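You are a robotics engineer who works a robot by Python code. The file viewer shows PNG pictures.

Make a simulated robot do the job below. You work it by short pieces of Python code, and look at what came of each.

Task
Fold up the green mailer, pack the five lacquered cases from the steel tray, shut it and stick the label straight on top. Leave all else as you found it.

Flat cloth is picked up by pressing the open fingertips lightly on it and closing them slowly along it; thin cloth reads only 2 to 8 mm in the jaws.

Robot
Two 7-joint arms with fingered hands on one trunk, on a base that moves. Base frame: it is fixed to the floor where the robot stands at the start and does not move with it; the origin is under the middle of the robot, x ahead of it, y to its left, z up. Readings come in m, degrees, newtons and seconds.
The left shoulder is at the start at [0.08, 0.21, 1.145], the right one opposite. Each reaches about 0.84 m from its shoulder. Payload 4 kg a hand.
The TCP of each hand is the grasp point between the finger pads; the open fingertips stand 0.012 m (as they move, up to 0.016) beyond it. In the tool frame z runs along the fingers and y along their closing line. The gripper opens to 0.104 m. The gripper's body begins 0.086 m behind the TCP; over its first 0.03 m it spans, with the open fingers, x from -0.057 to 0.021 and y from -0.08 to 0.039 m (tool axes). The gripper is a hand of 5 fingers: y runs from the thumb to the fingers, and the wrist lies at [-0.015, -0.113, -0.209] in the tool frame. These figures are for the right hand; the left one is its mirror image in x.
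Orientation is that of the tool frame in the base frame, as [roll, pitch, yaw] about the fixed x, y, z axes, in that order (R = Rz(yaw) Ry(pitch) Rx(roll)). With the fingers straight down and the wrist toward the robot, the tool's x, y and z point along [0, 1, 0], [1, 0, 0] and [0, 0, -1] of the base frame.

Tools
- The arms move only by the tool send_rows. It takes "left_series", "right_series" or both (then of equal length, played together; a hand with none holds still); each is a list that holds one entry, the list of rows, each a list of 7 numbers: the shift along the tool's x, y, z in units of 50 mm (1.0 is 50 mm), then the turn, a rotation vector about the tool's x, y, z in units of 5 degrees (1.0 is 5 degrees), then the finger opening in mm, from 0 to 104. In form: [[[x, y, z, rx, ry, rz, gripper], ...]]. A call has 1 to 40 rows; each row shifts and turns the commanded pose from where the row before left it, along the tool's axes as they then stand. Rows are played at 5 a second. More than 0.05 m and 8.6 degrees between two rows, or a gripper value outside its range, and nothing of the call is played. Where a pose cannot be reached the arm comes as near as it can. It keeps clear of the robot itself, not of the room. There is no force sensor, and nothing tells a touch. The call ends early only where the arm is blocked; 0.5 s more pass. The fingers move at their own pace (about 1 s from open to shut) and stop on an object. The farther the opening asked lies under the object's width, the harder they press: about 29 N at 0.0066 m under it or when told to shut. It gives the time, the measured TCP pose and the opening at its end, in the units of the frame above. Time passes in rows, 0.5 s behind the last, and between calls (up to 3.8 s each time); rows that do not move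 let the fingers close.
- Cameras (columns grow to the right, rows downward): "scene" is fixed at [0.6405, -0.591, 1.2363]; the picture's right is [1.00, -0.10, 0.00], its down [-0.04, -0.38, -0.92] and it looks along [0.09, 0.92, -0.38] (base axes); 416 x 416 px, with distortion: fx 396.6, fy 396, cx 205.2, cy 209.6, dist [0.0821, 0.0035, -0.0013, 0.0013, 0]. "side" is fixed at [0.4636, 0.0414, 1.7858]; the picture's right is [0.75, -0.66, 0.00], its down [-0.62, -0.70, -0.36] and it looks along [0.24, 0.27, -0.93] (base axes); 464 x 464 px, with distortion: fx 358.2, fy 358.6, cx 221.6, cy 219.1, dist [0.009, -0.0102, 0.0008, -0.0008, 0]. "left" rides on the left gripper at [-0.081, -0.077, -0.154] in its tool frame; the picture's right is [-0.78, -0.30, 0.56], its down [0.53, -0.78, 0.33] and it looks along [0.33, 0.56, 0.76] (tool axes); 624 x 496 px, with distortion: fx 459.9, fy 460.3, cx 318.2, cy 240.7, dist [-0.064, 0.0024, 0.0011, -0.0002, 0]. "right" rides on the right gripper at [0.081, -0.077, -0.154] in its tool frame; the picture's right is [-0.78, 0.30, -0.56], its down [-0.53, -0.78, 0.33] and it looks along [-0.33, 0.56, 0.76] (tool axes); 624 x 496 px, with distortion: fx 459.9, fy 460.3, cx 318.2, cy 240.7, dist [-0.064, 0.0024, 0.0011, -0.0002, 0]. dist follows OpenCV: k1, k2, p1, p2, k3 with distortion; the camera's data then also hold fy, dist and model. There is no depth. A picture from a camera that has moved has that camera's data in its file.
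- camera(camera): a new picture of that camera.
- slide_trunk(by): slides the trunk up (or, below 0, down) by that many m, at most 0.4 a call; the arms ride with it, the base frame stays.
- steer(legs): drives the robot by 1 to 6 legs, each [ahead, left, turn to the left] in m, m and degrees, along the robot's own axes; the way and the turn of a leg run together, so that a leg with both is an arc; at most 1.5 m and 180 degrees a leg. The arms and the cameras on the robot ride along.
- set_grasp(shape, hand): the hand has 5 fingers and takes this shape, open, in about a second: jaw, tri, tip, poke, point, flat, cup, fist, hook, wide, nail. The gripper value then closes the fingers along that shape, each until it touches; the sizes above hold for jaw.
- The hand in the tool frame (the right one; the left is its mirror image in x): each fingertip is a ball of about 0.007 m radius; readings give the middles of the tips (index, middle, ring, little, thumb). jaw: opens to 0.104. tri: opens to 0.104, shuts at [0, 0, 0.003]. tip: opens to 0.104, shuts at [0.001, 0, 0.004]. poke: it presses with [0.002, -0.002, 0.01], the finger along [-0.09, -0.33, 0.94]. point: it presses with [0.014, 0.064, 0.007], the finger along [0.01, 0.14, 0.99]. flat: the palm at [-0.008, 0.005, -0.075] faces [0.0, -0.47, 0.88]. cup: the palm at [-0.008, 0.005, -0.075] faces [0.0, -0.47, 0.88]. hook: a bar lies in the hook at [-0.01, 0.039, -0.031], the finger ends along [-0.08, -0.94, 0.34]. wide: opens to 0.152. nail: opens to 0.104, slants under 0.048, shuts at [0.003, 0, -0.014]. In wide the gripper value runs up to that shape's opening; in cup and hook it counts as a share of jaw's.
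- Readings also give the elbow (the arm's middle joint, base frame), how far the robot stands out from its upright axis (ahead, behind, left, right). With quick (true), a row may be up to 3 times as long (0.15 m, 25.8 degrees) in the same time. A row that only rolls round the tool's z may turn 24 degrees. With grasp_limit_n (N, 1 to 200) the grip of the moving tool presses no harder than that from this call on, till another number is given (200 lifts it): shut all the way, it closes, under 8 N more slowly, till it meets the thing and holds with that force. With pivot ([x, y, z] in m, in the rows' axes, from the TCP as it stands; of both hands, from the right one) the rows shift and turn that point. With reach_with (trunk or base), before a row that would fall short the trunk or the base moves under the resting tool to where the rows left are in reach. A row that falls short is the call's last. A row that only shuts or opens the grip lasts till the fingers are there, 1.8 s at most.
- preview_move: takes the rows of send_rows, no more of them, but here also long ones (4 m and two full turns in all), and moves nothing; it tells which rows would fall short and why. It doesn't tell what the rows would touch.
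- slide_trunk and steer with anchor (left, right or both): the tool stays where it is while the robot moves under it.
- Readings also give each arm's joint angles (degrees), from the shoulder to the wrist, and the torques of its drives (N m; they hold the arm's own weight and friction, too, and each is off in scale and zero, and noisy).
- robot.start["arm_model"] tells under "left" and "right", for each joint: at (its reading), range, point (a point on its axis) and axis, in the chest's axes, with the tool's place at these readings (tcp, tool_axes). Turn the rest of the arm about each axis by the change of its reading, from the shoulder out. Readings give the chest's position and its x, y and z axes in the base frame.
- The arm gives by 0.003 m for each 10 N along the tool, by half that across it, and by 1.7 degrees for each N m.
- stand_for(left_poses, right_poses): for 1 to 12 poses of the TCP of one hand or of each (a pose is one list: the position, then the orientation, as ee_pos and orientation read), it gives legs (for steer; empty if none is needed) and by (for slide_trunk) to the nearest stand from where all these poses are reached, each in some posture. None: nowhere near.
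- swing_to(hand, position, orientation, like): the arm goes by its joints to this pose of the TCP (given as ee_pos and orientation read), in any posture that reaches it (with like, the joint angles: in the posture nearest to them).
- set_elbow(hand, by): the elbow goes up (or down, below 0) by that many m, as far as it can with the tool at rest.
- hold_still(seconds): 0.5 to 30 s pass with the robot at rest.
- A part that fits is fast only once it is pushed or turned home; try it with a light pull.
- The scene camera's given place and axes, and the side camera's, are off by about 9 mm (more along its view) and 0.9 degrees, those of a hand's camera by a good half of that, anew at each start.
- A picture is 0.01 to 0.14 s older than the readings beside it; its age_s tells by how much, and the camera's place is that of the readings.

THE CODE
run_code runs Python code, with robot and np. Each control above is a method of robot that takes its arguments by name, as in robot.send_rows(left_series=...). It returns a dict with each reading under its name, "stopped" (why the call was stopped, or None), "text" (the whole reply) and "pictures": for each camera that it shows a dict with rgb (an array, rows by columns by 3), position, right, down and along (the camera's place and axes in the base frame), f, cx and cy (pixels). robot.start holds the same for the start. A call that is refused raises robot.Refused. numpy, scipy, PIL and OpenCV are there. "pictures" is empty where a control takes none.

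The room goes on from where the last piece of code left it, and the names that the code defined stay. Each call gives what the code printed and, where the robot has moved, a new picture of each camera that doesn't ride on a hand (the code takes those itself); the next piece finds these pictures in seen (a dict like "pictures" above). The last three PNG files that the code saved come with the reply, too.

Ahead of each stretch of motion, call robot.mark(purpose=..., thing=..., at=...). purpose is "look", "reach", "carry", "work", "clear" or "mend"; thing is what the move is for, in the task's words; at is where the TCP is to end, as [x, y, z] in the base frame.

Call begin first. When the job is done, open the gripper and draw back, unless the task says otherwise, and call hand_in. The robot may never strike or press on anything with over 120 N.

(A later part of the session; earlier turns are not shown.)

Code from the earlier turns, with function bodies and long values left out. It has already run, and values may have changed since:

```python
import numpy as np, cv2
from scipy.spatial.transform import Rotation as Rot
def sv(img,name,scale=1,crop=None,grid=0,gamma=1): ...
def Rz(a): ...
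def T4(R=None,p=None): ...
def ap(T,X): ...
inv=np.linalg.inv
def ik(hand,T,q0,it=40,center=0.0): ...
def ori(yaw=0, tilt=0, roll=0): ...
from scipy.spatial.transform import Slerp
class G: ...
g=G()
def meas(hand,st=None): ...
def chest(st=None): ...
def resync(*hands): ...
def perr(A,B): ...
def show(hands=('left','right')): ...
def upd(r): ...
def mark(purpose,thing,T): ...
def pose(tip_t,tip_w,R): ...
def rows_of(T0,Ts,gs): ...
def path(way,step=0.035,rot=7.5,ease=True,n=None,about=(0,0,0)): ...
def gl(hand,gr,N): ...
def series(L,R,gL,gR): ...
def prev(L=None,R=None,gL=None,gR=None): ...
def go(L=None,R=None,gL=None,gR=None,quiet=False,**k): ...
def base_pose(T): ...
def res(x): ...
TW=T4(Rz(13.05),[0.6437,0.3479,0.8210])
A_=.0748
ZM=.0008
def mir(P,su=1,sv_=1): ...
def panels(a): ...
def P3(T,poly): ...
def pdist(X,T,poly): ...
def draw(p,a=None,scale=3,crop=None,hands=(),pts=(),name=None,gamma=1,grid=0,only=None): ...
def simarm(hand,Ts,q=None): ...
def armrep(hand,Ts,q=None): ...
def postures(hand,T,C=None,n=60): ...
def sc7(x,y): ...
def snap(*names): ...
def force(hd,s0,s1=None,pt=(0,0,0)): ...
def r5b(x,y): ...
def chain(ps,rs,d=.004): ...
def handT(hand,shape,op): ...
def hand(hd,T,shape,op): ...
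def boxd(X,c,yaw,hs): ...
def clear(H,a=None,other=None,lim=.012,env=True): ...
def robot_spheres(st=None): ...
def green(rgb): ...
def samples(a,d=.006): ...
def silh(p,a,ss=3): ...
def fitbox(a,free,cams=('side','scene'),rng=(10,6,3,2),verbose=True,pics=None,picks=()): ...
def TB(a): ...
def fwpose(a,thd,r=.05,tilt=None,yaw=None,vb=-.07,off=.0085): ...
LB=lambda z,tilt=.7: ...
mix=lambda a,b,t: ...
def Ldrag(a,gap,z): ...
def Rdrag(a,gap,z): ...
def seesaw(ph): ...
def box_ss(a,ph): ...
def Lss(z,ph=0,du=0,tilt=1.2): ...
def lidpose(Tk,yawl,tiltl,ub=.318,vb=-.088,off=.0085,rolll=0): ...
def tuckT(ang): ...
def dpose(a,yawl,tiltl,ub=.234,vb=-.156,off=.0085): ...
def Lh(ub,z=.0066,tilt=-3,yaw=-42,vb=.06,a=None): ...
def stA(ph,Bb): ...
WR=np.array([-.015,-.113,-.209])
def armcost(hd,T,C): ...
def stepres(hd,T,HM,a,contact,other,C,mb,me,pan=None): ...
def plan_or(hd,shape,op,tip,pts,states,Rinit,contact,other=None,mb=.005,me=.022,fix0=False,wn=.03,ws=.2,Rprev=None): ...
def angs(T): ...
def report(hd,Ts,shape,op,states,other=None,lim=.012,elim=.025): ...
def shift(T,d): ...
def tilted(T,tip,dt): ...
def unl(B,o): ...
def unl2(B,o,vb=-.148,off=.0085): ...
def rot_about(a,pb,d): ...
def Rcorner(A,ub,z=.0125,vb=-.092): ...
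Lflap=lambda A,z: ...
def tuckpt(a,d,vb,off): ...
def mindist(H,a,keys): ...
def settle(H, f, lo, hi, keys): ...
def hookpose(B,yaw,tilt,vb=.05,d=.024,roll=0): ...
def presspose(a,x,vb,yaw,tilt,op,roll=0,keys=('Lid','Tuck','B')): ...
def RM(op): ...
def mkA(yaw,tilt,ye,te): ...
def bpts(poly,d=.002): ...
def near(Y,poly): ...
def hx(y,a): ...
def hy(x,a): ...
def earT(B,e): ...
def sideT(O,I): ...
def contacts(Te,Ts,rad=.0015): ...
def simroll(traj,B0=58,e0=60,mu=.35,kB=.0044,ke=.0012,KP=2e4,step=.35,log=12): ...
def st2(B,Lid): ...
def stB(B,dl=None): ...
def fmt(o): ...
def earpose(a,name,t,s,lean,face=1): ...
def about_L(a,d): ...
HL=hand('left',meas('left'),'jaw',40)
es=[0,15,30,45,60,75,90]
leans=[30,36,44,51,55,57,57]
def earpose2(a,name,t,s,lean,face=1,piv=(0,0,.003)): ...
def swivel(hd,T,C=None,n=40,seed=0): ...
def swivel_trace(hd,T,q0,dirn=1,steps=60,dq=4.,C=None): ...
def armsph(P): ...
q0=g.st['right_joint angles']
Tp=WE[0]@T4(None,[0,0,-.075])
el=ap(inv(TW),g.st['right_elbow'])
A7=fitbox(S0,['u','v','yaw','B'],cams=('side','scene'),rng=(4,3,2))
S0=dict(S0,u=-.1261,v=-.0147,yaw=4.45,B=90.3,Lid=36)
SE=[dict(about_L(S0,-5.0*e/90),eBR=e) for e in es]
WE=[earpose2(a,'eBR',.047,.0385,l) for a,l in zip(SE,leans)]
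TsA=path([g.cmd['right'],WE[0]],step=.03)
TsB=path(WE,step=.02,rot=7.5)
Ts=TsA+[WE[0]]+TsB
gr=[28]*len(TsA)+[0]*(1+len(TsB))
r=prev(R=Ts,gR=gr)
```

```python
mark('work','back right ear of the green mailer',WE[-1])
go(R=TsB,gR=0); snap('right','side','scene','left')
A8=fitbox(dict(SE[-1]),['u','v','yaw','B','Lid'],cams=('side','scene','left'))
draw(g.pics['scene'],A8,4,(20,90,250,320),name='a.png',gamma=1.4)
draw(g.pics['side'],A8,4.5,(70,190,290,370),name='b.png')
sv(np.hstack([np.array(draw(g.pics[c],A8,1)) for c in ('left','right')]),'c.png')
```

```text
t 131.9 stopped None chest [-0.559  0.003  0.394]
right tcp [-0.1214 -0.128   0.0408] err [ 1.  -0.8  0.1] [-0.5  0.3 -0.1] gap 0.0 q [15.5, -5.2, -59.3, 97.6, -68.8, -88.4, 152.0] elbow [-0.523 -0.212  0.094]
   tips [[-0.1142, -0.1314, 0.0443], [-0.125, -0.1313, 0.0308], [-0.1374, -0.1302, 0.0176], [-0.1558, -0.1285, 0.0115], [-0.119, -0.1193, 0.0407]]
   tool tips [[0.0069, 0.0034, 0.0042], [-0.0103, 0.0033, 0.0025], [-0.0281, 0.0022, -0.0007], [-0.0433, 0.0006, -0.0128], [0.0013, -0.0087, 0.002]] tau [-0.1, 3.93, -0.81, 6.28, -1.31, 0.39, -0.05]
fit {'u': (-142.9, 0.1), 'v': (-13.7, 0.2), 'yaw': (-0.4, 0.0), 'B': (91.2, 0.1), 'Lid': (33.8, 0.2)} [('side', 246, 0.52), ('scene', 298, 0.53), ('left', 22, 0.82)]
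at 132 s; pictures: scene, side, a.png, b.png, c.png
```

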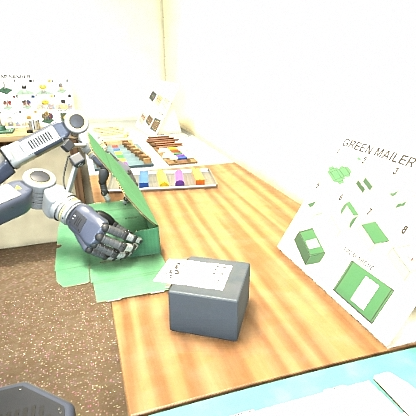

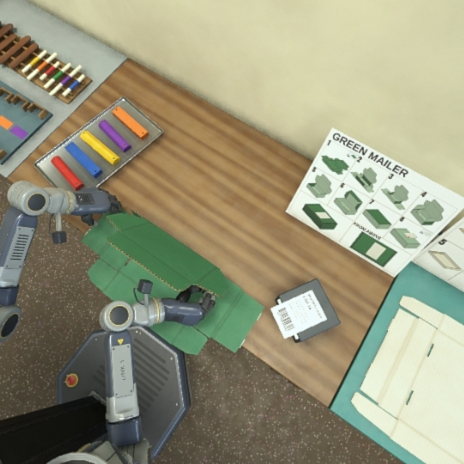

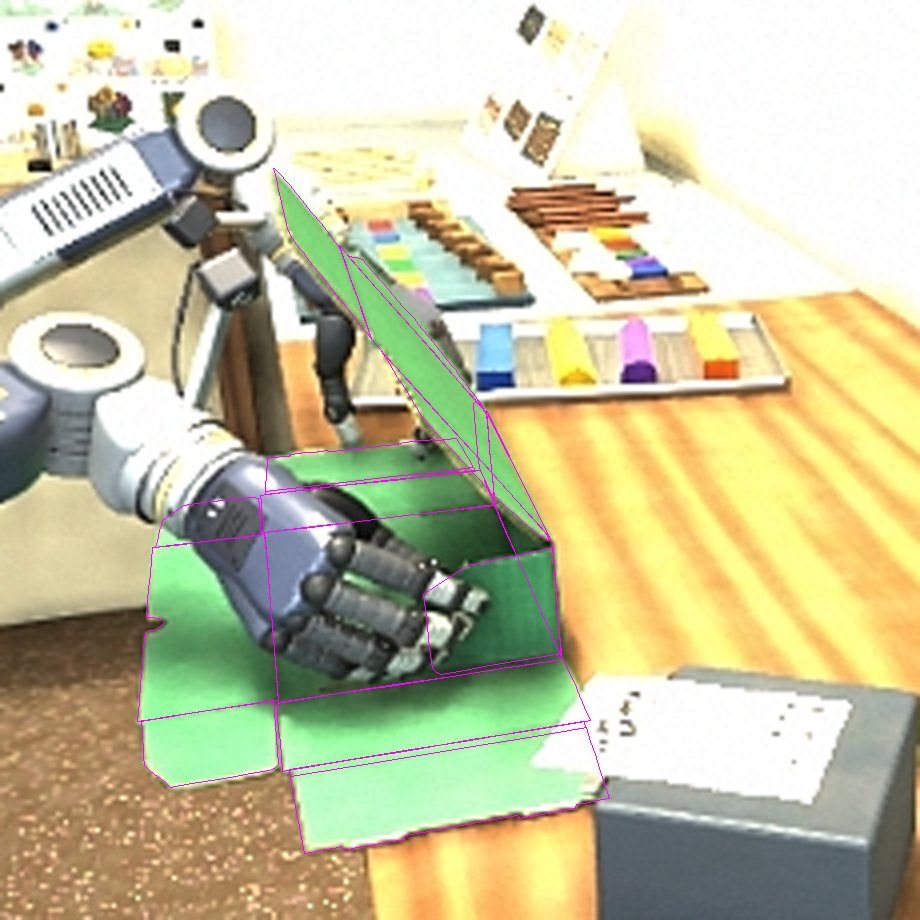

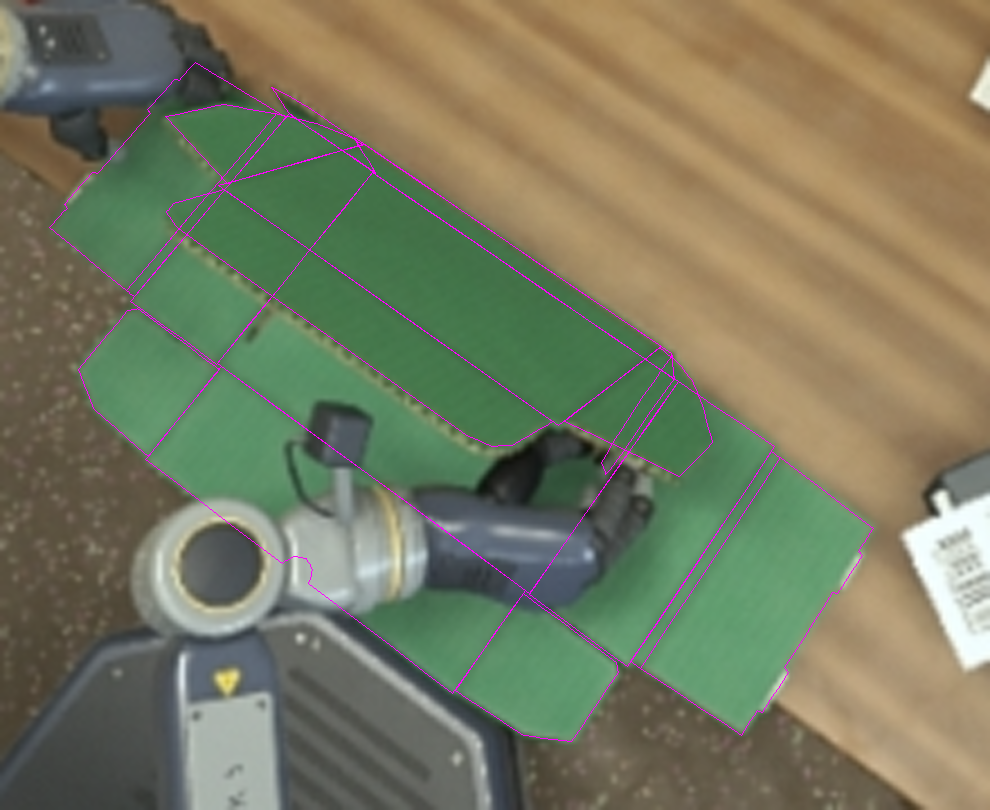

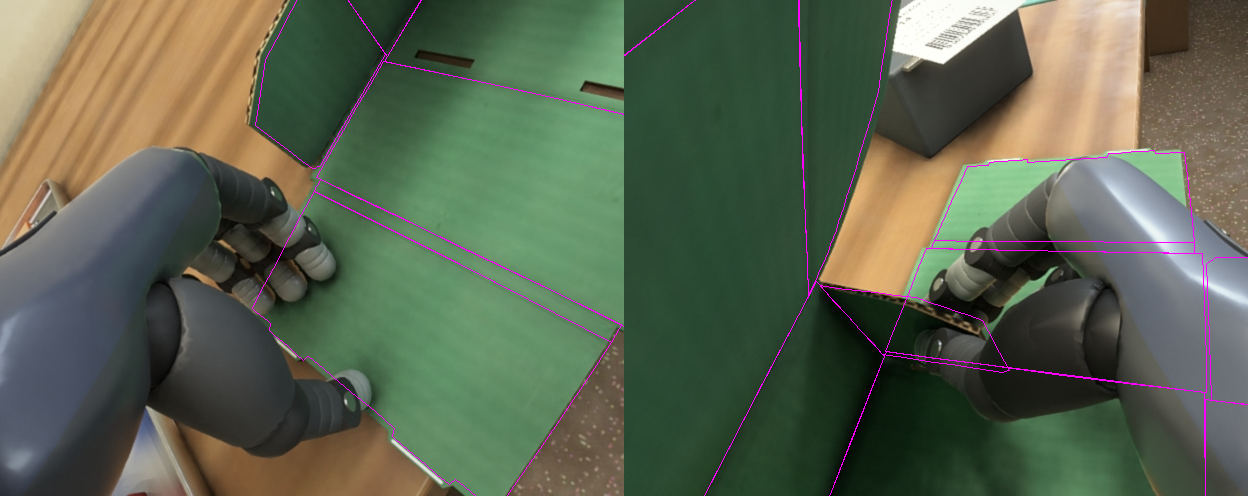

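```python
S1=dict(A8,eBR=93)
Rhold=shift(g.cmd['right'],[0,0,-.005])
HR=hand('right',meas('right'),'jaw',1.5)
def LT(op): return np.array([0,-.008-op/2000,.0026])
def thumbpush(a,yaw,tilt,op,vb=-.06,d=.024):
    Tt=panels(a)['Tuck'][0]; n=Tt[:3,2]; T=pose(LT(op),ap(Tt,[.351-d,vb,ZM+.008]),ori(yaw,tilt)); H0=handT('left','jaw',op); k=np.array([x[0]=='t' for x in H0[2]])
    for s in np.arange(.04,-.02,-.0004):
        if (pdist(ap(shift(T,n*s),H0[0][k]),*panels(a)['Tuck'])-H0[1][k]).min()<0: break
    return shift(T,n*s)
Ls=[34,20,5,-15,-33,-50]; SLd=[dict(S1,Lid=l,B=91-max(0,20-l)*.05,Tuck=-max(0,30-l)*.06) for l in Ls]
OP=60
WL=[thumbpush(a,y,t,OP,d=d) for a,y,t,d in zip(SLd,[-25,-25,-25,-25,-25,-25],[22,24,26,28,30,32],[.018,.021,.024,.026,.028,.03])]
report('left',WL,'jaw',OP,SLd,HR,lim=.02)
cur=g.cmd['left']; l0=shift(WL[0],[-.008,0,0]); l1=shift(WL[0],[-.01,.025,.045])
la=shift(cur,[-.004,.004,.06]); lb=pose([0,0,0],[-.15,.2,.20],ori(-28,10)); lc=pose([0,0,0],[-.17,.08,.285],ori(-26,19))
TsA=path([cur,la,lb,lc,l1,l0],step=.045,rot=8); opsA=list(np.interp(np.arange(len(TsA)),[1,6],[40,OP]))
report('left',TsA,'jaw',opsA,[S1]*len(TsA),HR,lim=.025)
TsB=path([l0]+WL[:4],about=LT(OP),step=.028); print(len(TsA),len(TsB))
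r=prev(L=TsA+TsB,R=[Rhold]); armrep('left',TsA); armrep('left',TsA+TsB)
```

```text
0 (-25, 22, 0) {'Tuck': ('t2', -0.0), 'other': ('t3', 'cam', 15.0)}
1 (-25, 24, 0) {'Tuck': ('t3', -0.1)}
2 (-25, 26, 0) {'Tuck': ('t3', -0.4)}
3 (-25, 28, 0) {'Tuck': ('t3', -0.2)}
4 (-25, 30, 0) {'Tuck': ('t3', -0.4)}
5 (-25, 32, 0) {'Tuck': ('t3', -0.1)}
0 (-31, -3, 0) {'IL': ('i3', 9.7)}
1 (-31, -3, 0) {}
2 (-31, 0, 0) {}
3 (-30, 4, 0) {}
4 (-29, 7, 0) {}
5 (-28, 11, 0) {}
6 (-27, 13, 0) {}
7 (-27, 16, 0) {}
8 (-26, 18, 0) {}
9 (-26, 20, 0) {'Tuck': ('t3', 24.4)}
10 (-26, 20, 0) {'Tuck': ('t3', 22.6)}
11 (-25, 21, 0) {'Tuck': ('t3', 19.8)}
12 (-25, 22, 0) {'Tuck': ('t3', 15.6)}
13 (-25, 22, 0) {'Tuck': ('t3', 2.7), 'other': ('t3', 'cam', 19.1)}
14 (-25, 22, 0) {'Tuck': ('t2', 10.7), 'other': ('t3', 'cam', 11.4)}
15 9
preview: every row is in reach
left fingertips at the last pose, as now bent (base frame): [[0.692, 0.251, 1.097], [0.695, 0.268, 1.097], [0.698, 0.284, 1.101], [0.697, 0.3, 1.112], [0.645, 0.268, 1.072]]
right fingertips at the last pose, as now bent (base frame): [[0.561, 0.194, 0.86], [0.552, 0.192, 0.847], [0.54, 0.191, 0.833], [0.522, 0.188, 0.827], [0.554, 0.205, 0.857]]
left rows 15 maxerr 0.0 minmargin 7.8 q end [  7.  73. -82. 121.  20. -95.  76.] elbow [-0.2   0.26  0.31] min elbow z 0.096
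left rows 24 maxerr 0.0 minmargin 7.8 q end [ 12.  72. -72.  96.  21. -68.  55.] elbow [-0.21  0.29  0.3 ] min elbow z 0.096
at 132 s; pictures: scene, side
```

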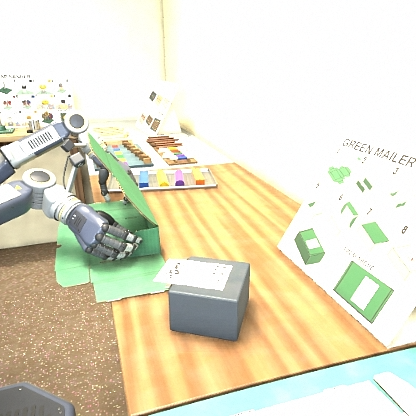

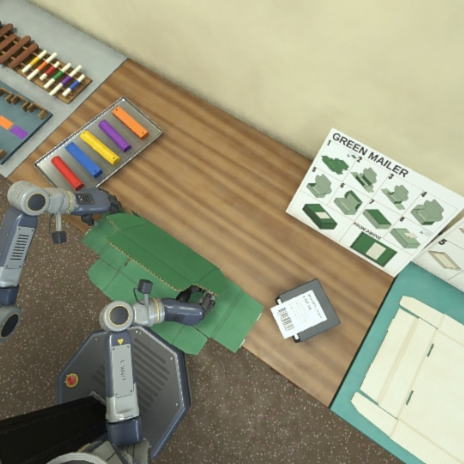

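```python
WL=[thumbpush(a,-25,t,OP,vb=-.078,d=d) for a,t,d in zip(SLd,[20,23,26,28,30,32],[.015,.02,.024,.026,.028,.03])]
l0=shift(WL[0],[-.011,0,.002]); l1=shift(WL[0],[-.018,.012,.045])
TsA=path([cur,la,lb,lc,l1,l0],step=.045,rot=8); opsA=list(np.interp(np.arange(len(TsA)),[1,6],[40,OP]))
report('left',TsA[-5:],'jaw',OP,[S1]*5,HR,lim=.025)
TsB=path([l0]+WL[:4],about=LT(OP),step=.028)
Ls_=[cur]*2+TsA+TsB; gL_=[40,40]+opsA+[OP]*len(TsB); Rs_=[shift(g.cmd['right'],[0,0,-.003]),Rhold]
r=prev(L=Ls_,R=Rs_,gL=gL_,gR=0)
if 'short' not in r['text']:
    mark('mend','lid of the green mailer',Ls_[-1]); s0=g.st
    go(L=Ls_,R=Rs_,gL=gL_,gR=0); snap('right','side','scene','left')
    A9=fitbox(dict(SLd[3]),['u','v','yaw','B','Lid','Tuck'],cams=('side','scene','left'))
    draw(g.pics['scene'],A9,4,(20,50,250,320),name='a.png',gamma=1.4)
    draw(g.pics['side'],A9,4,(70,150,290,370),name='b.png')
    sv(np.hstack([np.array(draw(g.pics[c],A9,1)) for c in ('left','right')]),'c.png')
```

```text
0 (-25, 20, 0) {}
1 (-25, 20, 0) {}
2 (-25, 20, 0) {'Tuck': ('t3', 24.0)}
3 (-25, 20, 0) {'Tuck': ('t3', 8.8)}
4 (-25, 20, 0) {'Tuck': ('t3', 12.1), 'other': ('t3', 'cam', 27.2)}
preview: every row is in reach
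left fingertips at the last pose, as now bent (base frame): [[0.696, 0.234, 1.096], [0.699, 0.25, 1.096], [0.701, 0.266, 1.1], [0.701, 0.283, 1.112], [0.649, 0.25, 1.071]]
right fingertips at the last pose, as now bent (base frame): [[0.561, 0.194, 0.86], [0.552, 0.192, 0.847], [0.54, 0.191, 0.833], [0.522, 0.188, 0.827], [0.554, 0.205, 0.857]]
t 137.7 stopped None chest [-0.561  0.002  0.394]
left tcp [ 0.0024 -0.1063  0.2664] err [-1.9 -0.  -0.1] [ 0.2  0.1 -0.2] gap 0.0613 q [5.2, 65.1, -63.0, 94.0, 15.8, -71.4, 47.7] elbow [-0.216  0.253  0.257]
   tips [[0.0318, -0.127, 0.2807], [0.0386, -0.1112, 0.2795], [0.0433, -0.0956, 0.2839], [0.0472, -0.081, 0.2957], [-0.0272, -0.0925, 0.2458]]
   tool tips [[-0.0062, 0.038, 0.0039], [0.011, 0.037, 0.0047], [0.0272, 0.0369, -0.0003], [0.0421, 0.04, -0.012], [-0.0002, -0.0385, 0.003]] tau [-0.37, 11.8, 4.54, 2.18, -1.12, 0.93, 0.03]
right tcp [-0.1218 -0.1274  0.0389] err [ 0.7 -0.2  3.2] [-0.2 -0.2  0. ] gap 0.0 q [15.4, -6.1, -58.7, 97.5, -69.7, -87.1, 152.8] elbow [-0.525 -0.212  0.098]
   tips [[-0.1146, -0.1308, 0.0425], [-0.1246, -0.1306, 0.0266], [-0.137, -0.1292, 0.0158], [-0.1559, -0.1278, 0.0093], [-0.1193, -0.1187, 0.0389]]
   tool tips [[0.0069, 0.0034, 0.0042], [-0.0119, 0.0032, 0.0043], [-0.0277, 0.0019, -0.0004], [-0.0433, 0.0006, -0.0128], [0.0013, -0.0087, 0.002]] tau [0.35, 1.17, -0.69, 3.18, 0.46, 0.08, -0.27]
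fit {'u': (-142.7, 0.2), 'v': (-14.0, 0.2), 'yaw': (-0.5, 0.1), 'B': (90.8, 0.4), 'Lid': (-16.6, 0.6), 'Tuck': (-2.5, 0.6)} [('side', 201, 0.97), ('scene', 230, 0.93), ('left', 12, 0.96)]
at 138 s; pictures: scene, side, a.png, b.png, c.png
```

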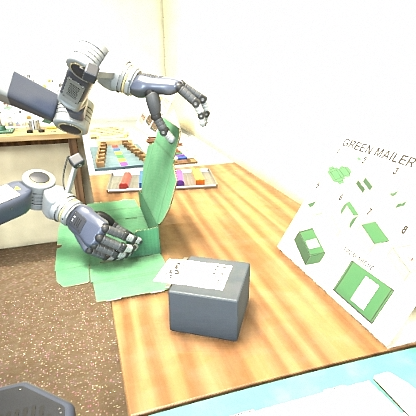

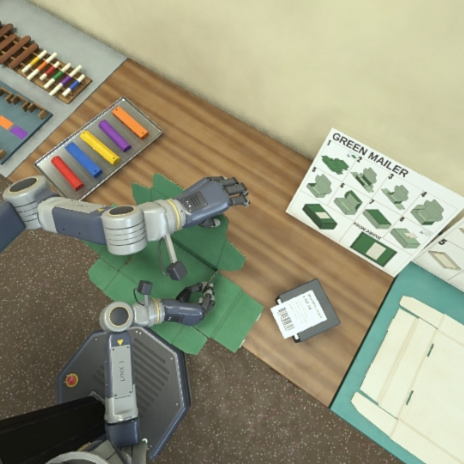

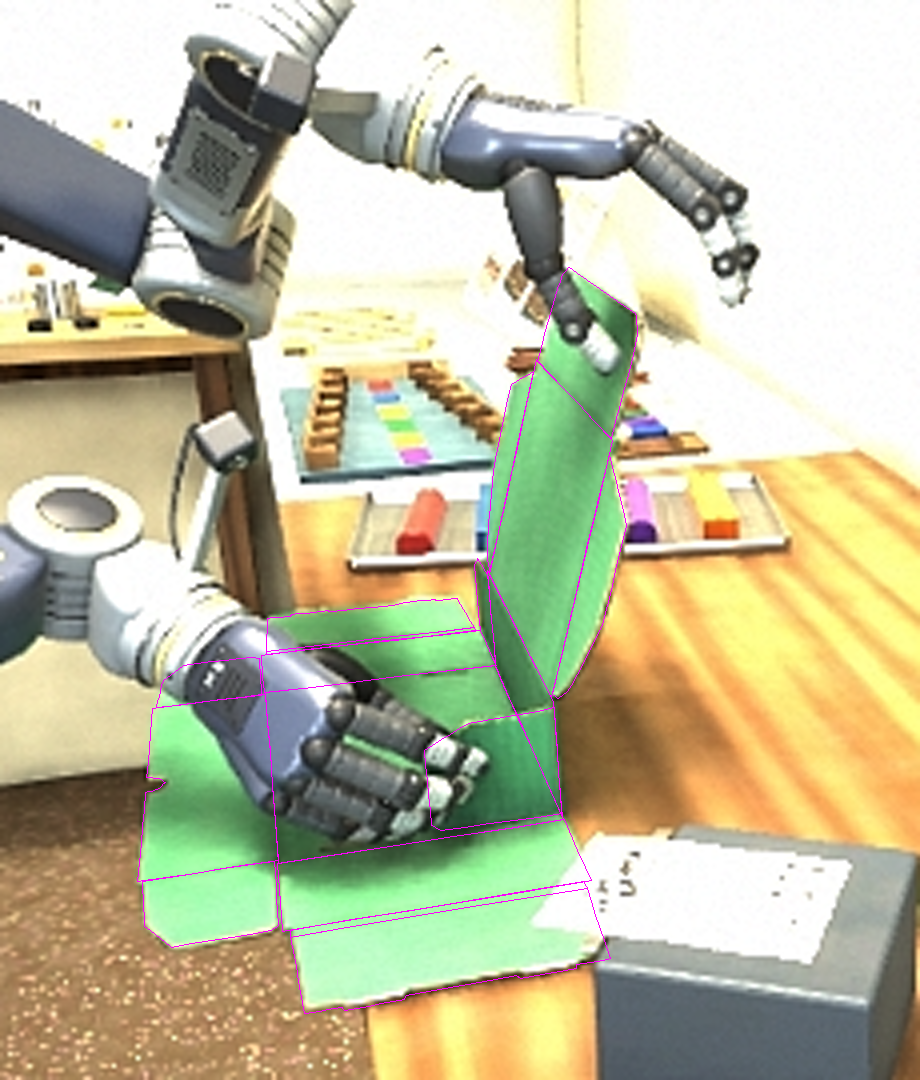

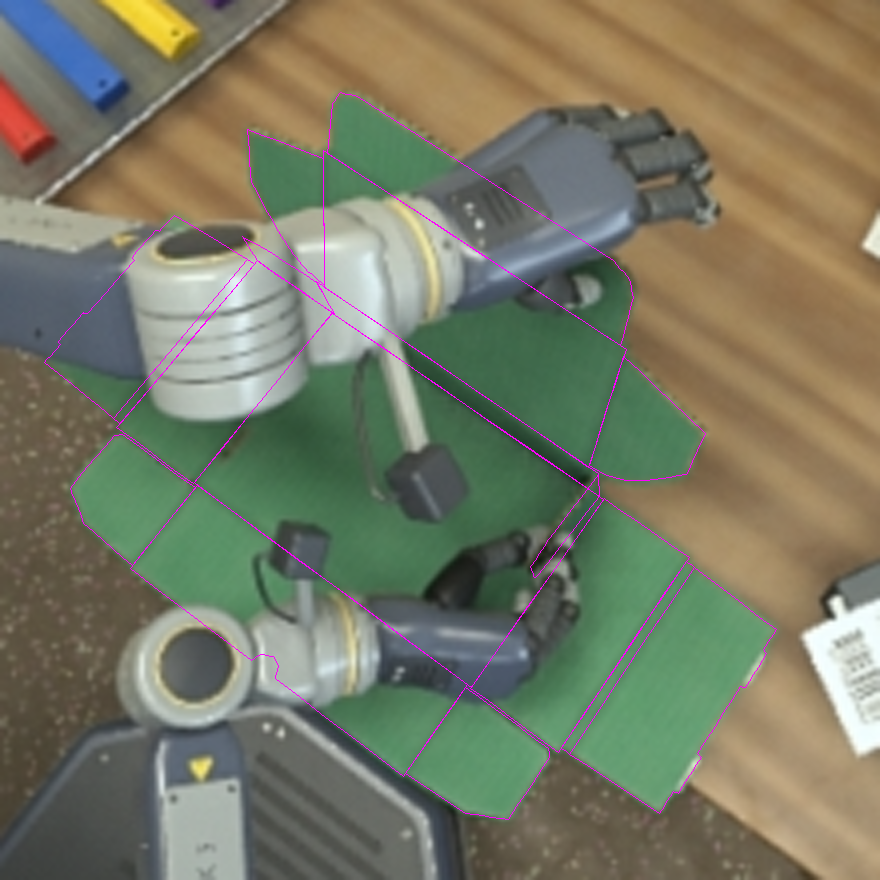

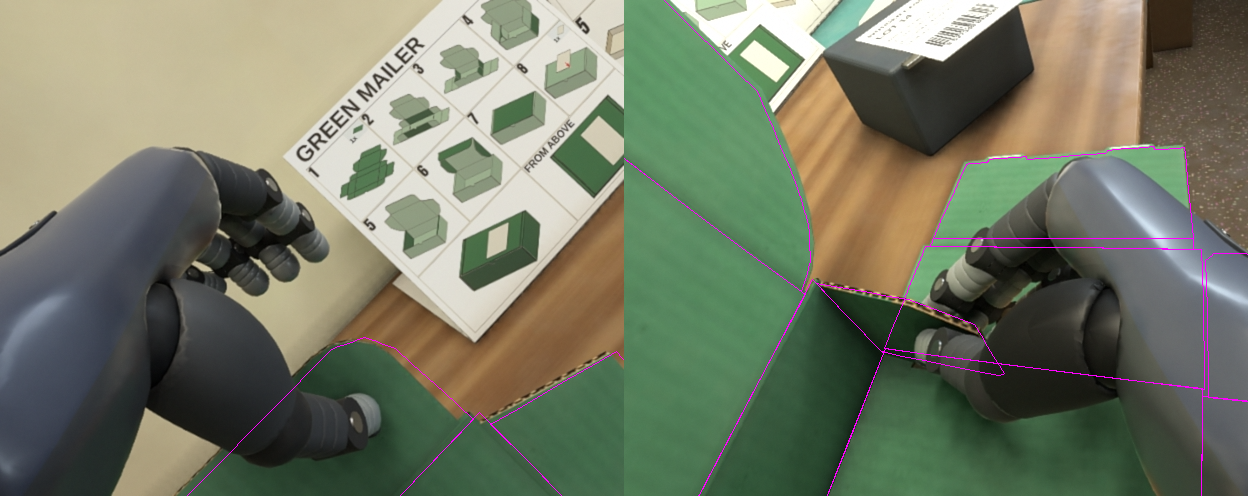

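```python
S1=dict(S1,u=A9['u'],v=A9['v'],yaw=A9['yaw'])
WL2=[thumbpush(dict(S1,B=90.3,Lid=l,Tuck=-4),-25,t,OP,vb=-.078,d=d) for l,t,d in [(-33,30,.028),(-48,32,.03)]]
Ts=path([g.cmd['left']]+WL2,about=LT(OP),step=.028)
r=prev(L=Ts)
if 'short' not in r['text']:
    mark('mend','lid of the green mailer',Ts[-1])
    go(L=Ts); snap('right','side','scene','left')
    A10=fitbox(dict(S1,B=90,Lid=-48,Tuck=-4),['u','v','yaw','B','Lid','Tuck'],cams=('side','scene','left','right'))
    draw(g.pics['scene'],A10,4,(20,50,280,320),name='a.png',gamma=1.4)
    sv(np.hstack([np.array(draw(g.pics[c],A10,1)) for c in ('left','right')]),'c.png')
    show(('right',))
```

```text
preview: every row is in reach
left fingertips at the last pose, as now bent (base frame): [[0.783, 0.25, 1.053], [0.787, 0.267, 1.053], [0.788, 0.283, 1.056], [0.788, 0.298, 1.068], [0.722, 0.27, 1.014]]
t 139.5 stopped None chest [-0.561  0.002  0.394]
left tcp [ 0.0856 -0.1078  0.2172] err [-1.  -1.2  1.2] [ 0.1 -0.  -0.1] gap 0.0613 q [5.1, 61.9, -64.8, 76.8, 10.5, -50.2, 47.1] elbow [-0.221  0.254  0.244]
   tips [[0.114, -0.128, 0.234], [0.1209, -0.1123, 0.2328], [0.1253, -0.0964, 0.2371], [0.1284, -0.0815, 0.2486], [0.0574, -0.0948, 0.1943]]
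   tool tips [[-0.0062, 0.038, 0.0039], [0.011, 0.037, 0.0047], [0.0272, 0.0369, -0.0003], [0.0421, 0.04, -0.012], [-0.0002, -0.0385, 0.003]] tau [0.6, 12.73, 4.53, 3.46, -0.87, 0.81, 0.0]
fit {'u': (-141.6, 0.2), 'v': (-13.7, 0.2), 'yaw': (-0.9, 0.0), 'B': (90.6, 0.3), 'Lid': (-49.4, 0.4), 'Tuck': (-3.3, 1.1)} [('side', 213, 0.97), ('scene', 209, 0.93), ('left', 9, 1.5), ('right', 52, 0.99)]
t 139.5 stopped None chest [-0.561  0.002  0.394]
right tcp [-0.1215 -0.1271  0.0389] err [ 0.9 -0.   3.2] [-0.1 -0.2  0.2] gap 0.0 q [15.4, -6.1, -58.7, 97.4, -69.7, -87.1, 153.0] elbow [-0.526 -0.213  0.097]
   tips [[-0.1152, -0.1303, 0.0409], [-0.1252, -0.1305, 0.0273], [-0.1368, -0.129, 0.0158], [-0.1556, -0.1276, 0.0093], [-0.1191, -0.1185, 0.0389]]
   tool tips [[0.0051, 0.0031, 0.0043], [-0.0117, 0.0034, 0.0032], [-0.0277, 0.0019, -0.0004], [-0.0433, 0.0006, -0.0128], [0.0013, -0.0087, 0.002]] tau [0.36, 0.91, -0.81, 3.44, 0.48, -0.18, -0.37]
at 139 s; pictures: scene, side, a.png, c.png
```

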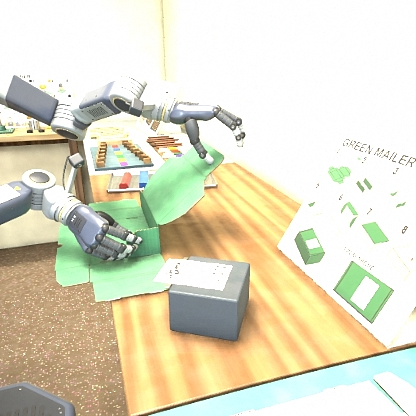

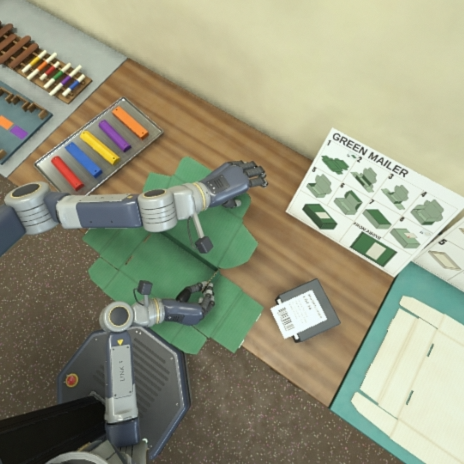

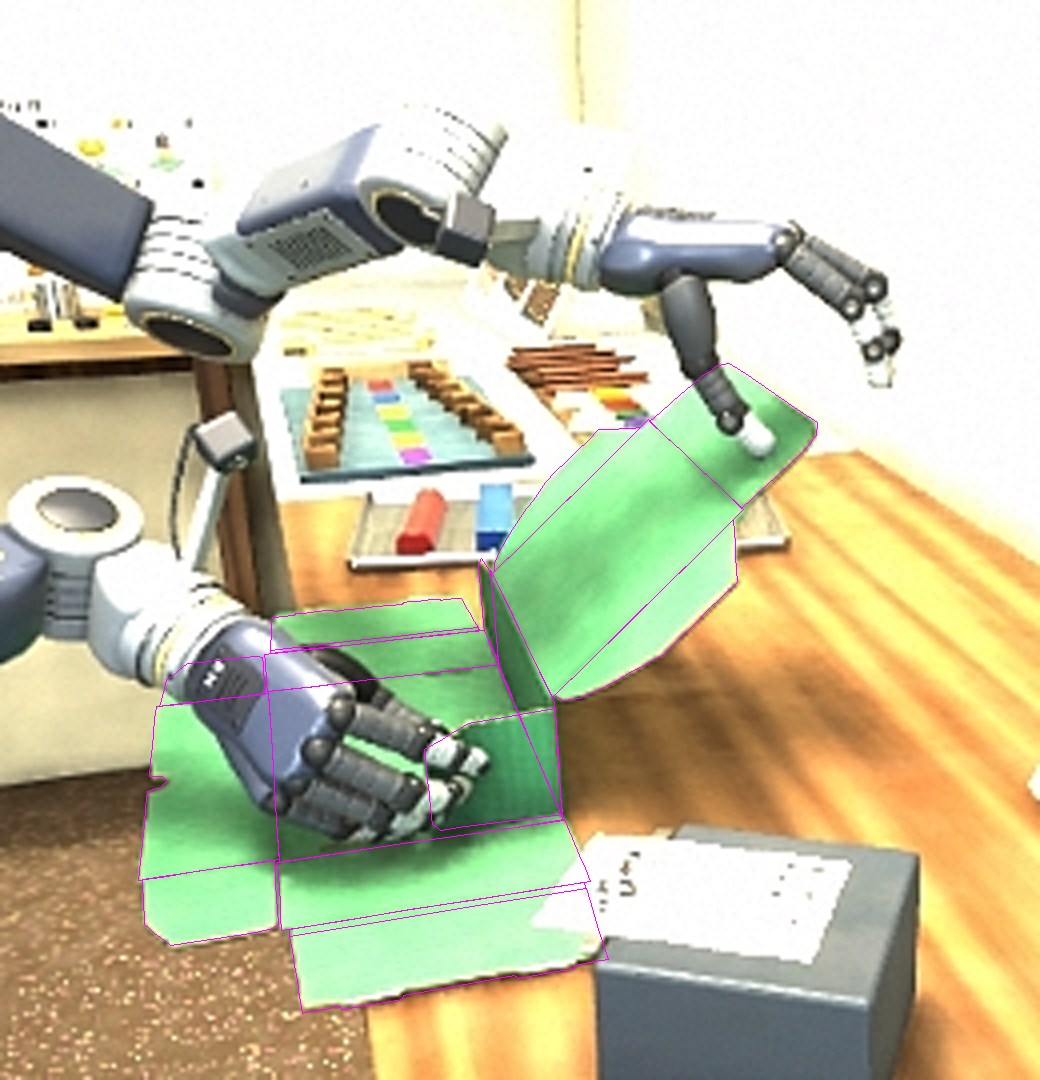

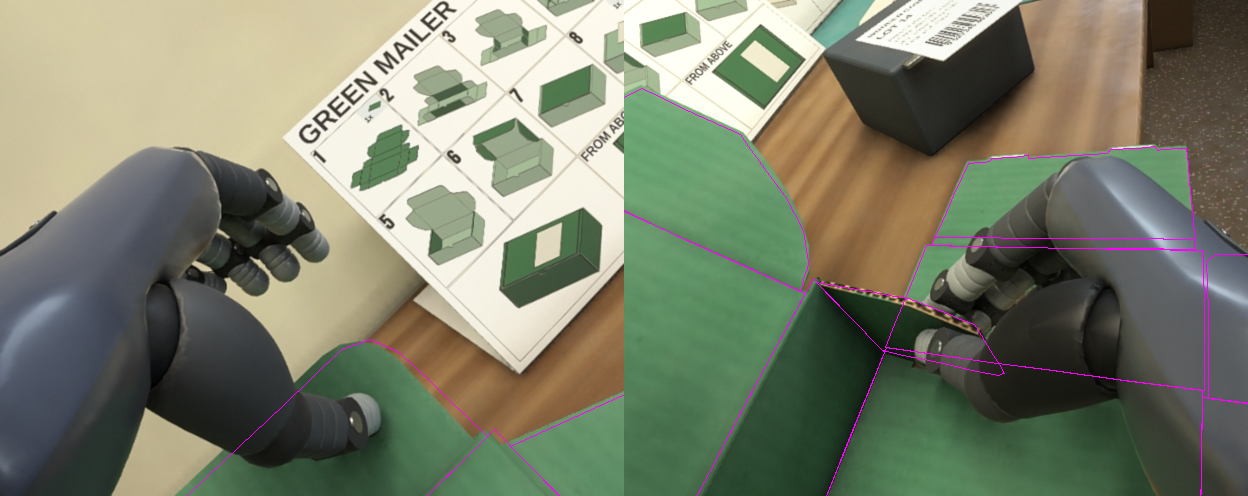

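```python
upd(robot.hold_still(seconds=3.5))
S1=dict(S1,u=A10['u'],v=A10['v'],yaw=A10['yaw'])
WL3=[thumbpush(dict(S1,B=90.6,Lid=l,Tuck=-2),-25,t,OP,vb=-.078,d=d) for l,t,d in [(-33,30,.028),(-15,28,.026),(4,26,.024)]]
Ts=path([g.cmd['left']]+WL3,about=LT(OP),step=.03)
mark('mend','lid of the green mailer',Ts[-1])
go(L=Ts); snap('right','side','scene','left')
sv(g.pics['scene']['rgb'],'a.png',4,(20,50,280,320),gamma=1.4)
sv(np.hstack([g.pics[c]['rgb'] for c in ('left','right')]),'c.png')
```

```text
t 145.0 stopped None chest [-0.56   0.002  0.393]
left tcp [-0.0609 -0.1083  0.2706] err [-0.4 -1.9 -0.5] [-0.  -0.1 -0. ] gap 0.0598 q [3.5, 64.5, -64.2, 104.6, 14.4, -83.7, 52.5] elbow [-0.216  0.245  0.257]
   tips [[-0.0311, -0.1291, 0.2838], [-0.0243, -0.1133, 0.2827], [-0.0195, -0.0977, 0.2871], [-0.0154, -0.0832, 0.299], [-0.0912, -0.0939, 0.2506]]
   tool tips [[-0.0062, 0.038, 0.0039], [0.011, 0.037, 0.0047], [0.0272, 0.0369, -0.0003], [0.0421, 0.04, -0.012], [0.0003, -0.0389, 0.0032]] tau [-0.38, 11.54, 4.5, 2.1, -0.89, 0.7, -0.03]
at 145 s; pictures: scene, side, a.png, c.png
```

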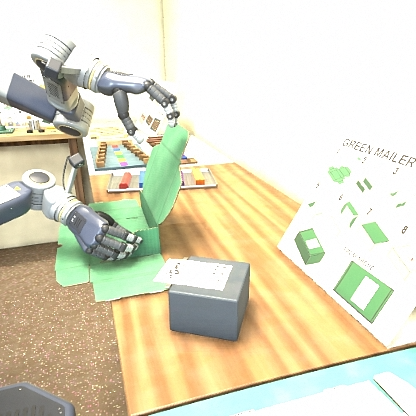

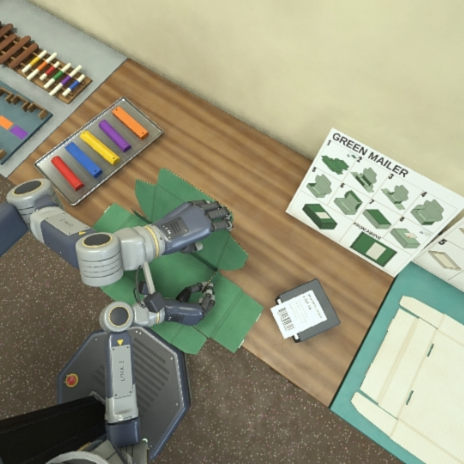

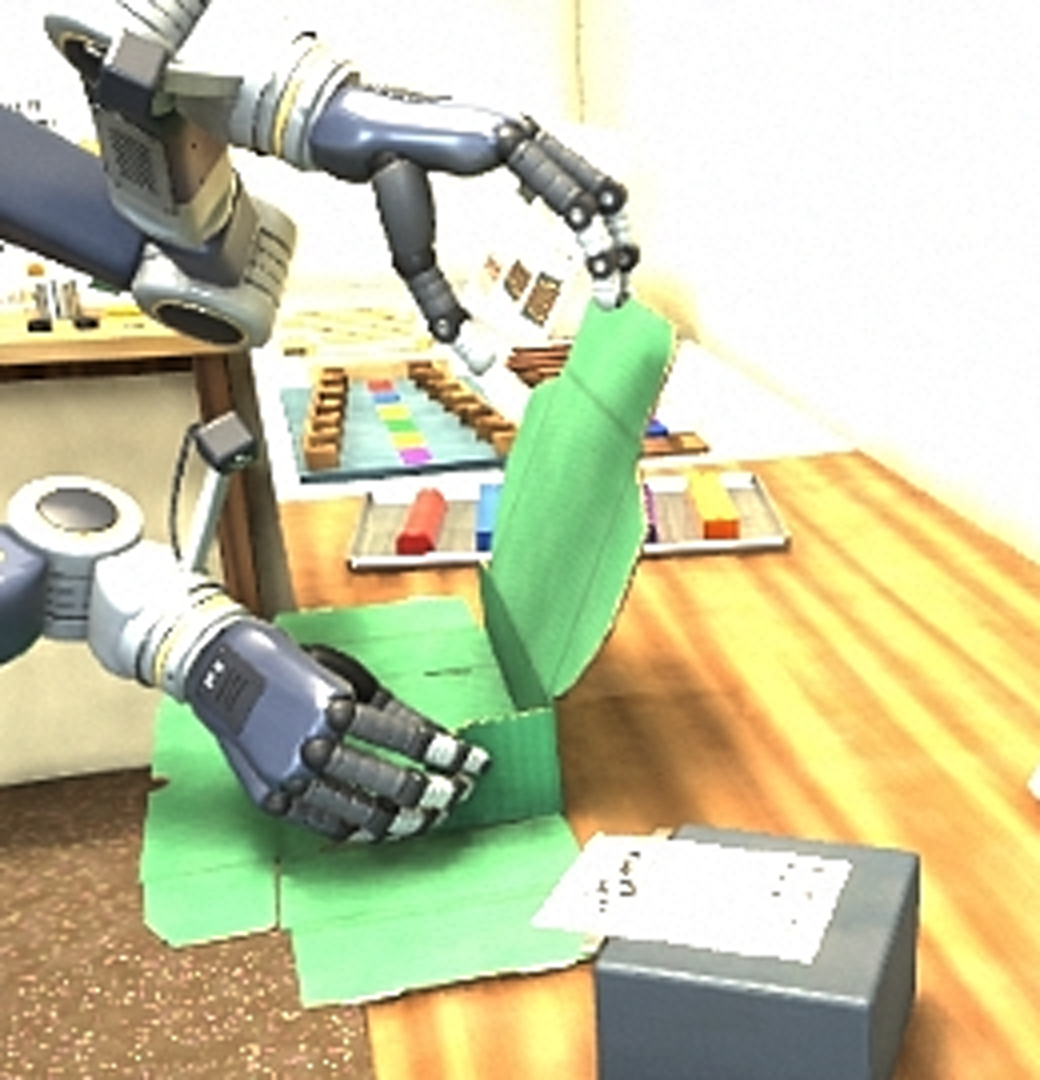

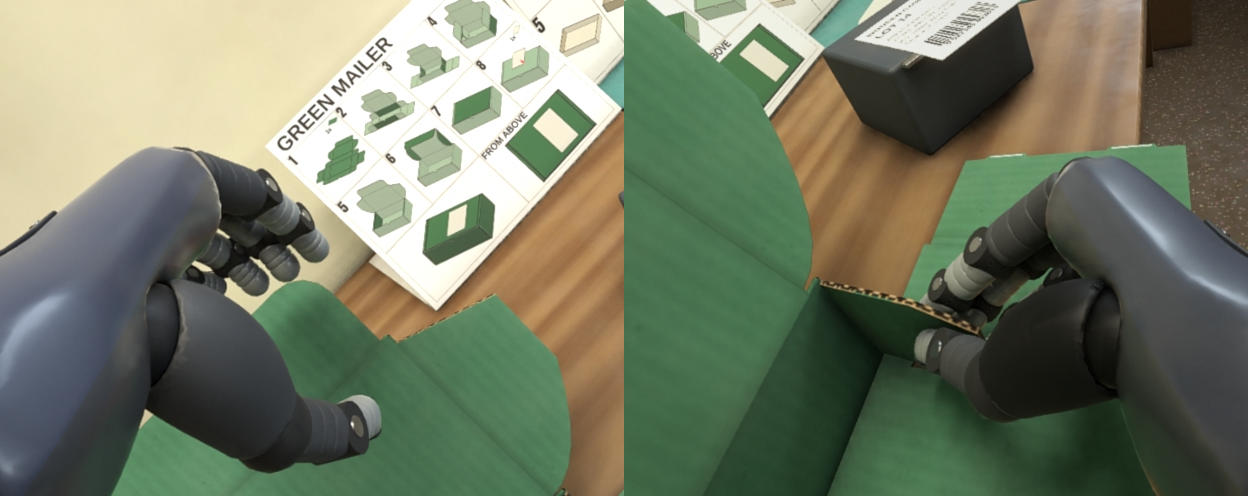

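```python
A11=fitbox(dict(S1,B=90.6,Lid=-23,Tuck=0),['u','v','yaw','B','Lid','Tuck'],cams=('side','scene','left','right'))
S2=dict(A11,eBR=95)
def LI(op): return np.array([-.006,.007+op/2000,.004])
def boxR(a): return Rz(a['yaw'])
def boxP(a,p): return ap(T4(Rz(a['yaw']),[a['u'],a['v'],0]),p)
def Lbase(a,z,ub=.009,vb=.018,yaw=-84,tilt=0.3,op=60): return pose(LI(op),boxP(a,[ub,vb,z]),boxR(a)@ori(yaw,tilt))
Lh1=Lbase(S2,.0098)
HLn=hand('left',Lh1,'jaw',60)
for st in (dict(S2,F=0),dict(S2,F=90,B=84),dict(S2,F=143,B=84)): print(clear(HLn,st,HR,lim=.03))
def RT(op): return np.array([0,-.008-op/2000,.0026])
OPF=46
def frontpush(a,F,yaw,tilt,vb=-.035,r=.054,op=OPF,extra=0):
    b=dict(a,F=F); Tf=panels(b)['F'][0]; n=-Tf[:3,2]; T=pose(RT(op),ap(Tf,[-A_-r,vb,ZM-.0083]),boxR(a)@ori(yaw,tilt)); H0=handT('right','jaw',op); k=np.array([x[0]=='t' for x in H0[2]])
    for s in np.arange(.02,-.02,-.0002):
        if (pdist(ap(shift(T,n*s),H0[0][k]),*panels(b)['F'])-H0[1][k]).min()<0: break
    return shift(T,n*(s-extra))
S3=dict(S2,B=84,eBR=65)
Fs=[0,20,45,70,95,120,142]
for ys,ts in [([45]*7,[82,82,80,77,74,71,68]),([40,40,40,38,36,33,30],[82,82,80,77,74,71,68])]:
    WF=[frontpush(S3,F,y,t) for F,y,t in zip(Fs,ys,ts)]
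    report('right',WF,'jaw',OPF,[dict(S3,F=F) for F in Fs],HLn,lim=.015)
    print([ap(T,WR).round(2).tolist() for T in (WF[0],WF[-1])])
    for q,m,el in swivel('right',WF[0],n=24)[::3]: print(q.round(0),round(m),el.round(2))
```

```text
fit {'u': (-141.2, 0.2), 'v': (-13.3, 0.2), 'yaw': (-1.0, 0.0), 'B': (91.6, 0.3), 'Lid': (-23.0, 0.5), 'Tuck': (-3.4, 0.6)} [('side', 215, 0.97), ('scene', 226, 0.97), ('left', 42, 0.66), ('right', 48, 0.93)]
{'base': ('m3', 1.2), 'B': ('l1', 4.6), 'Lid': ('l1', 4.6), 'OL': ('t3', 19.1), 'table': ('m3', 2.3)}
{'base': ('m3', 1.2), 'B': ('l2', 12.5), 'Lid': ('l1', 13.7), 'OL': ('t3', 19.1), 'table': ('m3', 2.3)}
{'base': ('m3', 1.2), 'F': ('t2', 16.8), 'B': ('l2', 12.5), 'Lid': ('l1', 13.7), 'eFL': ('t2', 24.2), 'OL': ('t3', 19.1), 'table': ('m3', 2.3)}
0 (44, 82, 0) {'F': ('t3', -0.1)}
1 (44, 82, 0) {'F': ('t3', -0.1)}
2 (44, 80, 0) {'F': ('t3', -0.2)}
3 (44, 77, 0) {'F': ('t3', -0.0)}
4 (44, 74, 0) {'F': ('t3', -0.0)}
5 (44, 71, 0) {'F': ('t3', -0.0)}
6 (44, 68, 0) {'F': ('t3', -0.1), 'other': ('i3', 'i1', 30.1)}
[[-0.42, -0.21, -0.06], [-0.33, -0.22, 0.04]]
[-101.  -38.   13.   73. -136.  -88.  159.] 6 [-0.45 -0.41  0.17]
[-67. -33.  12.  73.  14.  78.  -3.] 33 [-0.56 -0.37  0.15]
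[-26. -30.   6.  73. -19.  79.  18.] 36 [-0.63 -0.28  0.14]
[  4. -29.  -1.  73. -41.  86.  31.] 29 [-0.64 -0.2   0.14]
[ 20. -29.  -4.  73. -51.  92.  37.] 23 [-0.64 -0.15  0.14]
0 (39, 82, 0) {'F': ('t3', -0.1)}
1 (39, 82, 0) {'F': ('t3', -0.1)}
2 (39, 80, 0) {'F': ('t3', -0.2)}
3 (37, 77, 0) {'F': ('t3', -0.0)}
4 (35, 74, 0) {'F': ('t3', -0.1)}
5 (32, 71, 0) {'F': ('t3', -0.0)}
6 (29, 68, 0) {'F': ('t3', -0.1), 'other': ('i3', 'i1', 30.0)}
[[-0.43, -0.2, -0.06], [-0.37, -0.17, 0.04]]
[ -99.  -36.   11.   74. -133.  -89.  154.] 8 [-0.46 -0.4   0.16]
[-95. -36.  11.  74.  44.  87. -24.] 12 [-0.47 -0.4   0.16]
[-52. -32.   7.  74.   8.  77.  -2.] 34 [-0.59 -0.35  0.15]
[-15. -31.   0.  74. -21.  79.  17.] 35 [-0.65 -0.25  0.14]
[  16.  -31.   -5.   74.  135.  -88. -150.] 22 [-0.65 -0.16  0.15]
at 145 s; pictures: none, as the robot has not moved
```

```python
def Lbase(a,z,ub=.006,vb=.018,yaw=-87,tilt=0.3,op=60): return pose(LI(op),boxP(a,[ub,vb,z]),boxR(a)@ori(yaw,tilt))
Lh1=Lbase(S2,.0098); HLn=hand('left',Lh1,'jaw',60)
for st in (dict(S2,F=0),dict(S2,F=143,B=84)): print(clear(HLn,st,HR,lim=.03))
cur=g.cmd['left']
l1=pose(LI(60),[-.085,-.06,.27],ori(-42,20)); l2=pose(LI(60),[-.128,.0,.19],ori(-68,8)); l3=Lbase(S2,.08,ub=.002); l4=Lbase(S2,.016); l5=Lbase(S2,-.0005)
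TsL=path([cur,l1,l2,l3,l4],about=LI(60),step=.042,rot=8)+[Lbase(S2,.007),l5]
report('left',TsL,'jaw',60,[S2]*len(TsL),HR,lim=.015)
r=prev(L=TsL); armrep('left',TsL)
# right: extra push on the ear, retreat, and on to under the front wall
Rc0=g.cmd['right']; r1=shift(Rc0,[0,0,.008]); r2=shift(Rc0,[.002,.022,.008])
r3=shift(Rc0,[-.045,-.005,.035]); 
WF=[frontpush(S3,F,y,t) for F,y,t in zip(Fs,[45]*7,[82,82,80,77,74,71,68])]
f0=shift(WF[0],[0,0,-.005]); fpre=shift(WF[0],[-.035,-.02,-.008])
Rm=Slerp([0,1],Rot.from_matrix([Rc0[:3,:3],WF[0][:3,:3]]))
r4=T4(Rm(.3).as_matrix(),[-.235,-.125,.085]); r5=T4(Rm(.72).as_matrix(),[-.30,-.10,.06])
TsR=path([r2,r3,r4,r5,fpre,f0],step=.04,rot=8); TsF=path([f0]+WF,about=RT(OPF),step=.016)
print(len(TsR),len(TsF)); report('right',TsR,'jaw',OPF,[S3]*len(TsR),HLn,lim=.015)
r=prev(R=[r1,r2]+TsR+TsF); armrep('right',[r1,r2]+TsR); armrep('right',[r1,r2]+TsR+TsF)
```

```text
{'base': ('m3', 1.2), 'B': ('l1', 7.0), 'Lid': ('l1', 7.0), 'OL': ('t3', 19.1), 'table': ('m3', 2.3)}
{'base': ('m3', 1.2), 'F': ('i2', 17.4), 'B': ('l2', 15.3), 'Lid': ('l1', 16.1), 'eFL': ('t2', 25.1), 'OL': ('t3', 19.1), 'table': ('m3', 2.3)}
0 (-28, 25, 0) {}
1 (-33, 23, 0) {}
2 (-40, 21, 0) {}
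3 (-46, 18, 0) {}
4 (-53, 15, 1) {}
5 (-59, 12, 1) {}
6 (-65, 9, 0) {}
7 (-72, 6, 0) {}
8 (-79, 4, 0) {}
9 (-85, 1, 0) {}
10 (-88, 0, 0) {}
11 (-88, 0, 0) {'B': ('l2', 10.1), 'Lid': ('l2', 10.1)}
12 (-88, 0, 0) {'base': ('m3', 7.5), 'B': ('l1', 7.5), 'Lid': ('l1', 7.5)}
13 (-88, 0, 0) {'base': ('m3', -1.5), 'B': ('l1', 6.9), 'Lid': ('l1', 6.9), 'table': ('m3', -0.5)}
14 (-88, 0, 0) {'base': ('t3', -8.1), 'B': ('l1', 6.5), 'Lid': ('l1', 6.5), 'table': ('m3', -8.0)}
preview: every row is in reach
left fingertips at the last pose, as now bent (base frame): [[0.511, 0.322, 0.82], [0.528, 0.326, 0.82], [0.543, 0.33, 0.824], [0.559, 0.331, 0.836], [0.498, 0.397, 0.821]]
left rows 15 maxerr 0.0 minmargin 28.8 q end [ 41.  47. -84.  87.  75. -67. -51.] elbow [-0.33  0.37  0.19] min elbow z 0.186
19 11
0 (-91, 0, 57) {'eBR': ('i3', 3.5)}
1 (-91, 0, 57) {}
2 (-82, 6, 59) {}
3 (-67, 18, 61) {}
4 (-51, 32, 62) {}
5 (-35, 44, 61) {}
6 (-22, 55, 58) {}
7 (-10, 64, 54) {}
8 (0, 70, 49) {}
9 (7, 75, 43) {}
10 (14, 78, 38) {}
11 (20, 81, 32) {}
12 (25, 82, 26) {}
13 (30, 83, 19) {}
14 (35, 83, 13) {'F': ('t3', 14.7)}
15 (39, 83, 7) {}
16 (44, 82, 1) {}
17 (44, 82, 0) {'F': ('t3', 7.1)}
18 (44, 82, 0) {'F': ('t3', 4.9)}
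preview: every row is in reach
right fingertips at the last pose, as now bent (base frame): [[0.483, 0.276, 0.892], [0.497, 0.267, 0.892], [0.509, 0.254, 0.893], [0.517, 0.236, 0.896], [0.485, 0.267, 0.882]]
right rows 21 maxerr 0.0 minmargin 4.9 q end [ -92.  -36.   13.   72. -144.  -85.  164.] elbow [-0.48 -0.4   0.16] min elbow z 0.093
right rows 32 maxerr 0.0 minmargin 4.9 q end [ -97.  -46.   32.   94. -136.  -51.  166.] elbow [-0.47 -0.44  0.2 ] min elbow z 0.093
at 145 s; pictures: scene, side
```

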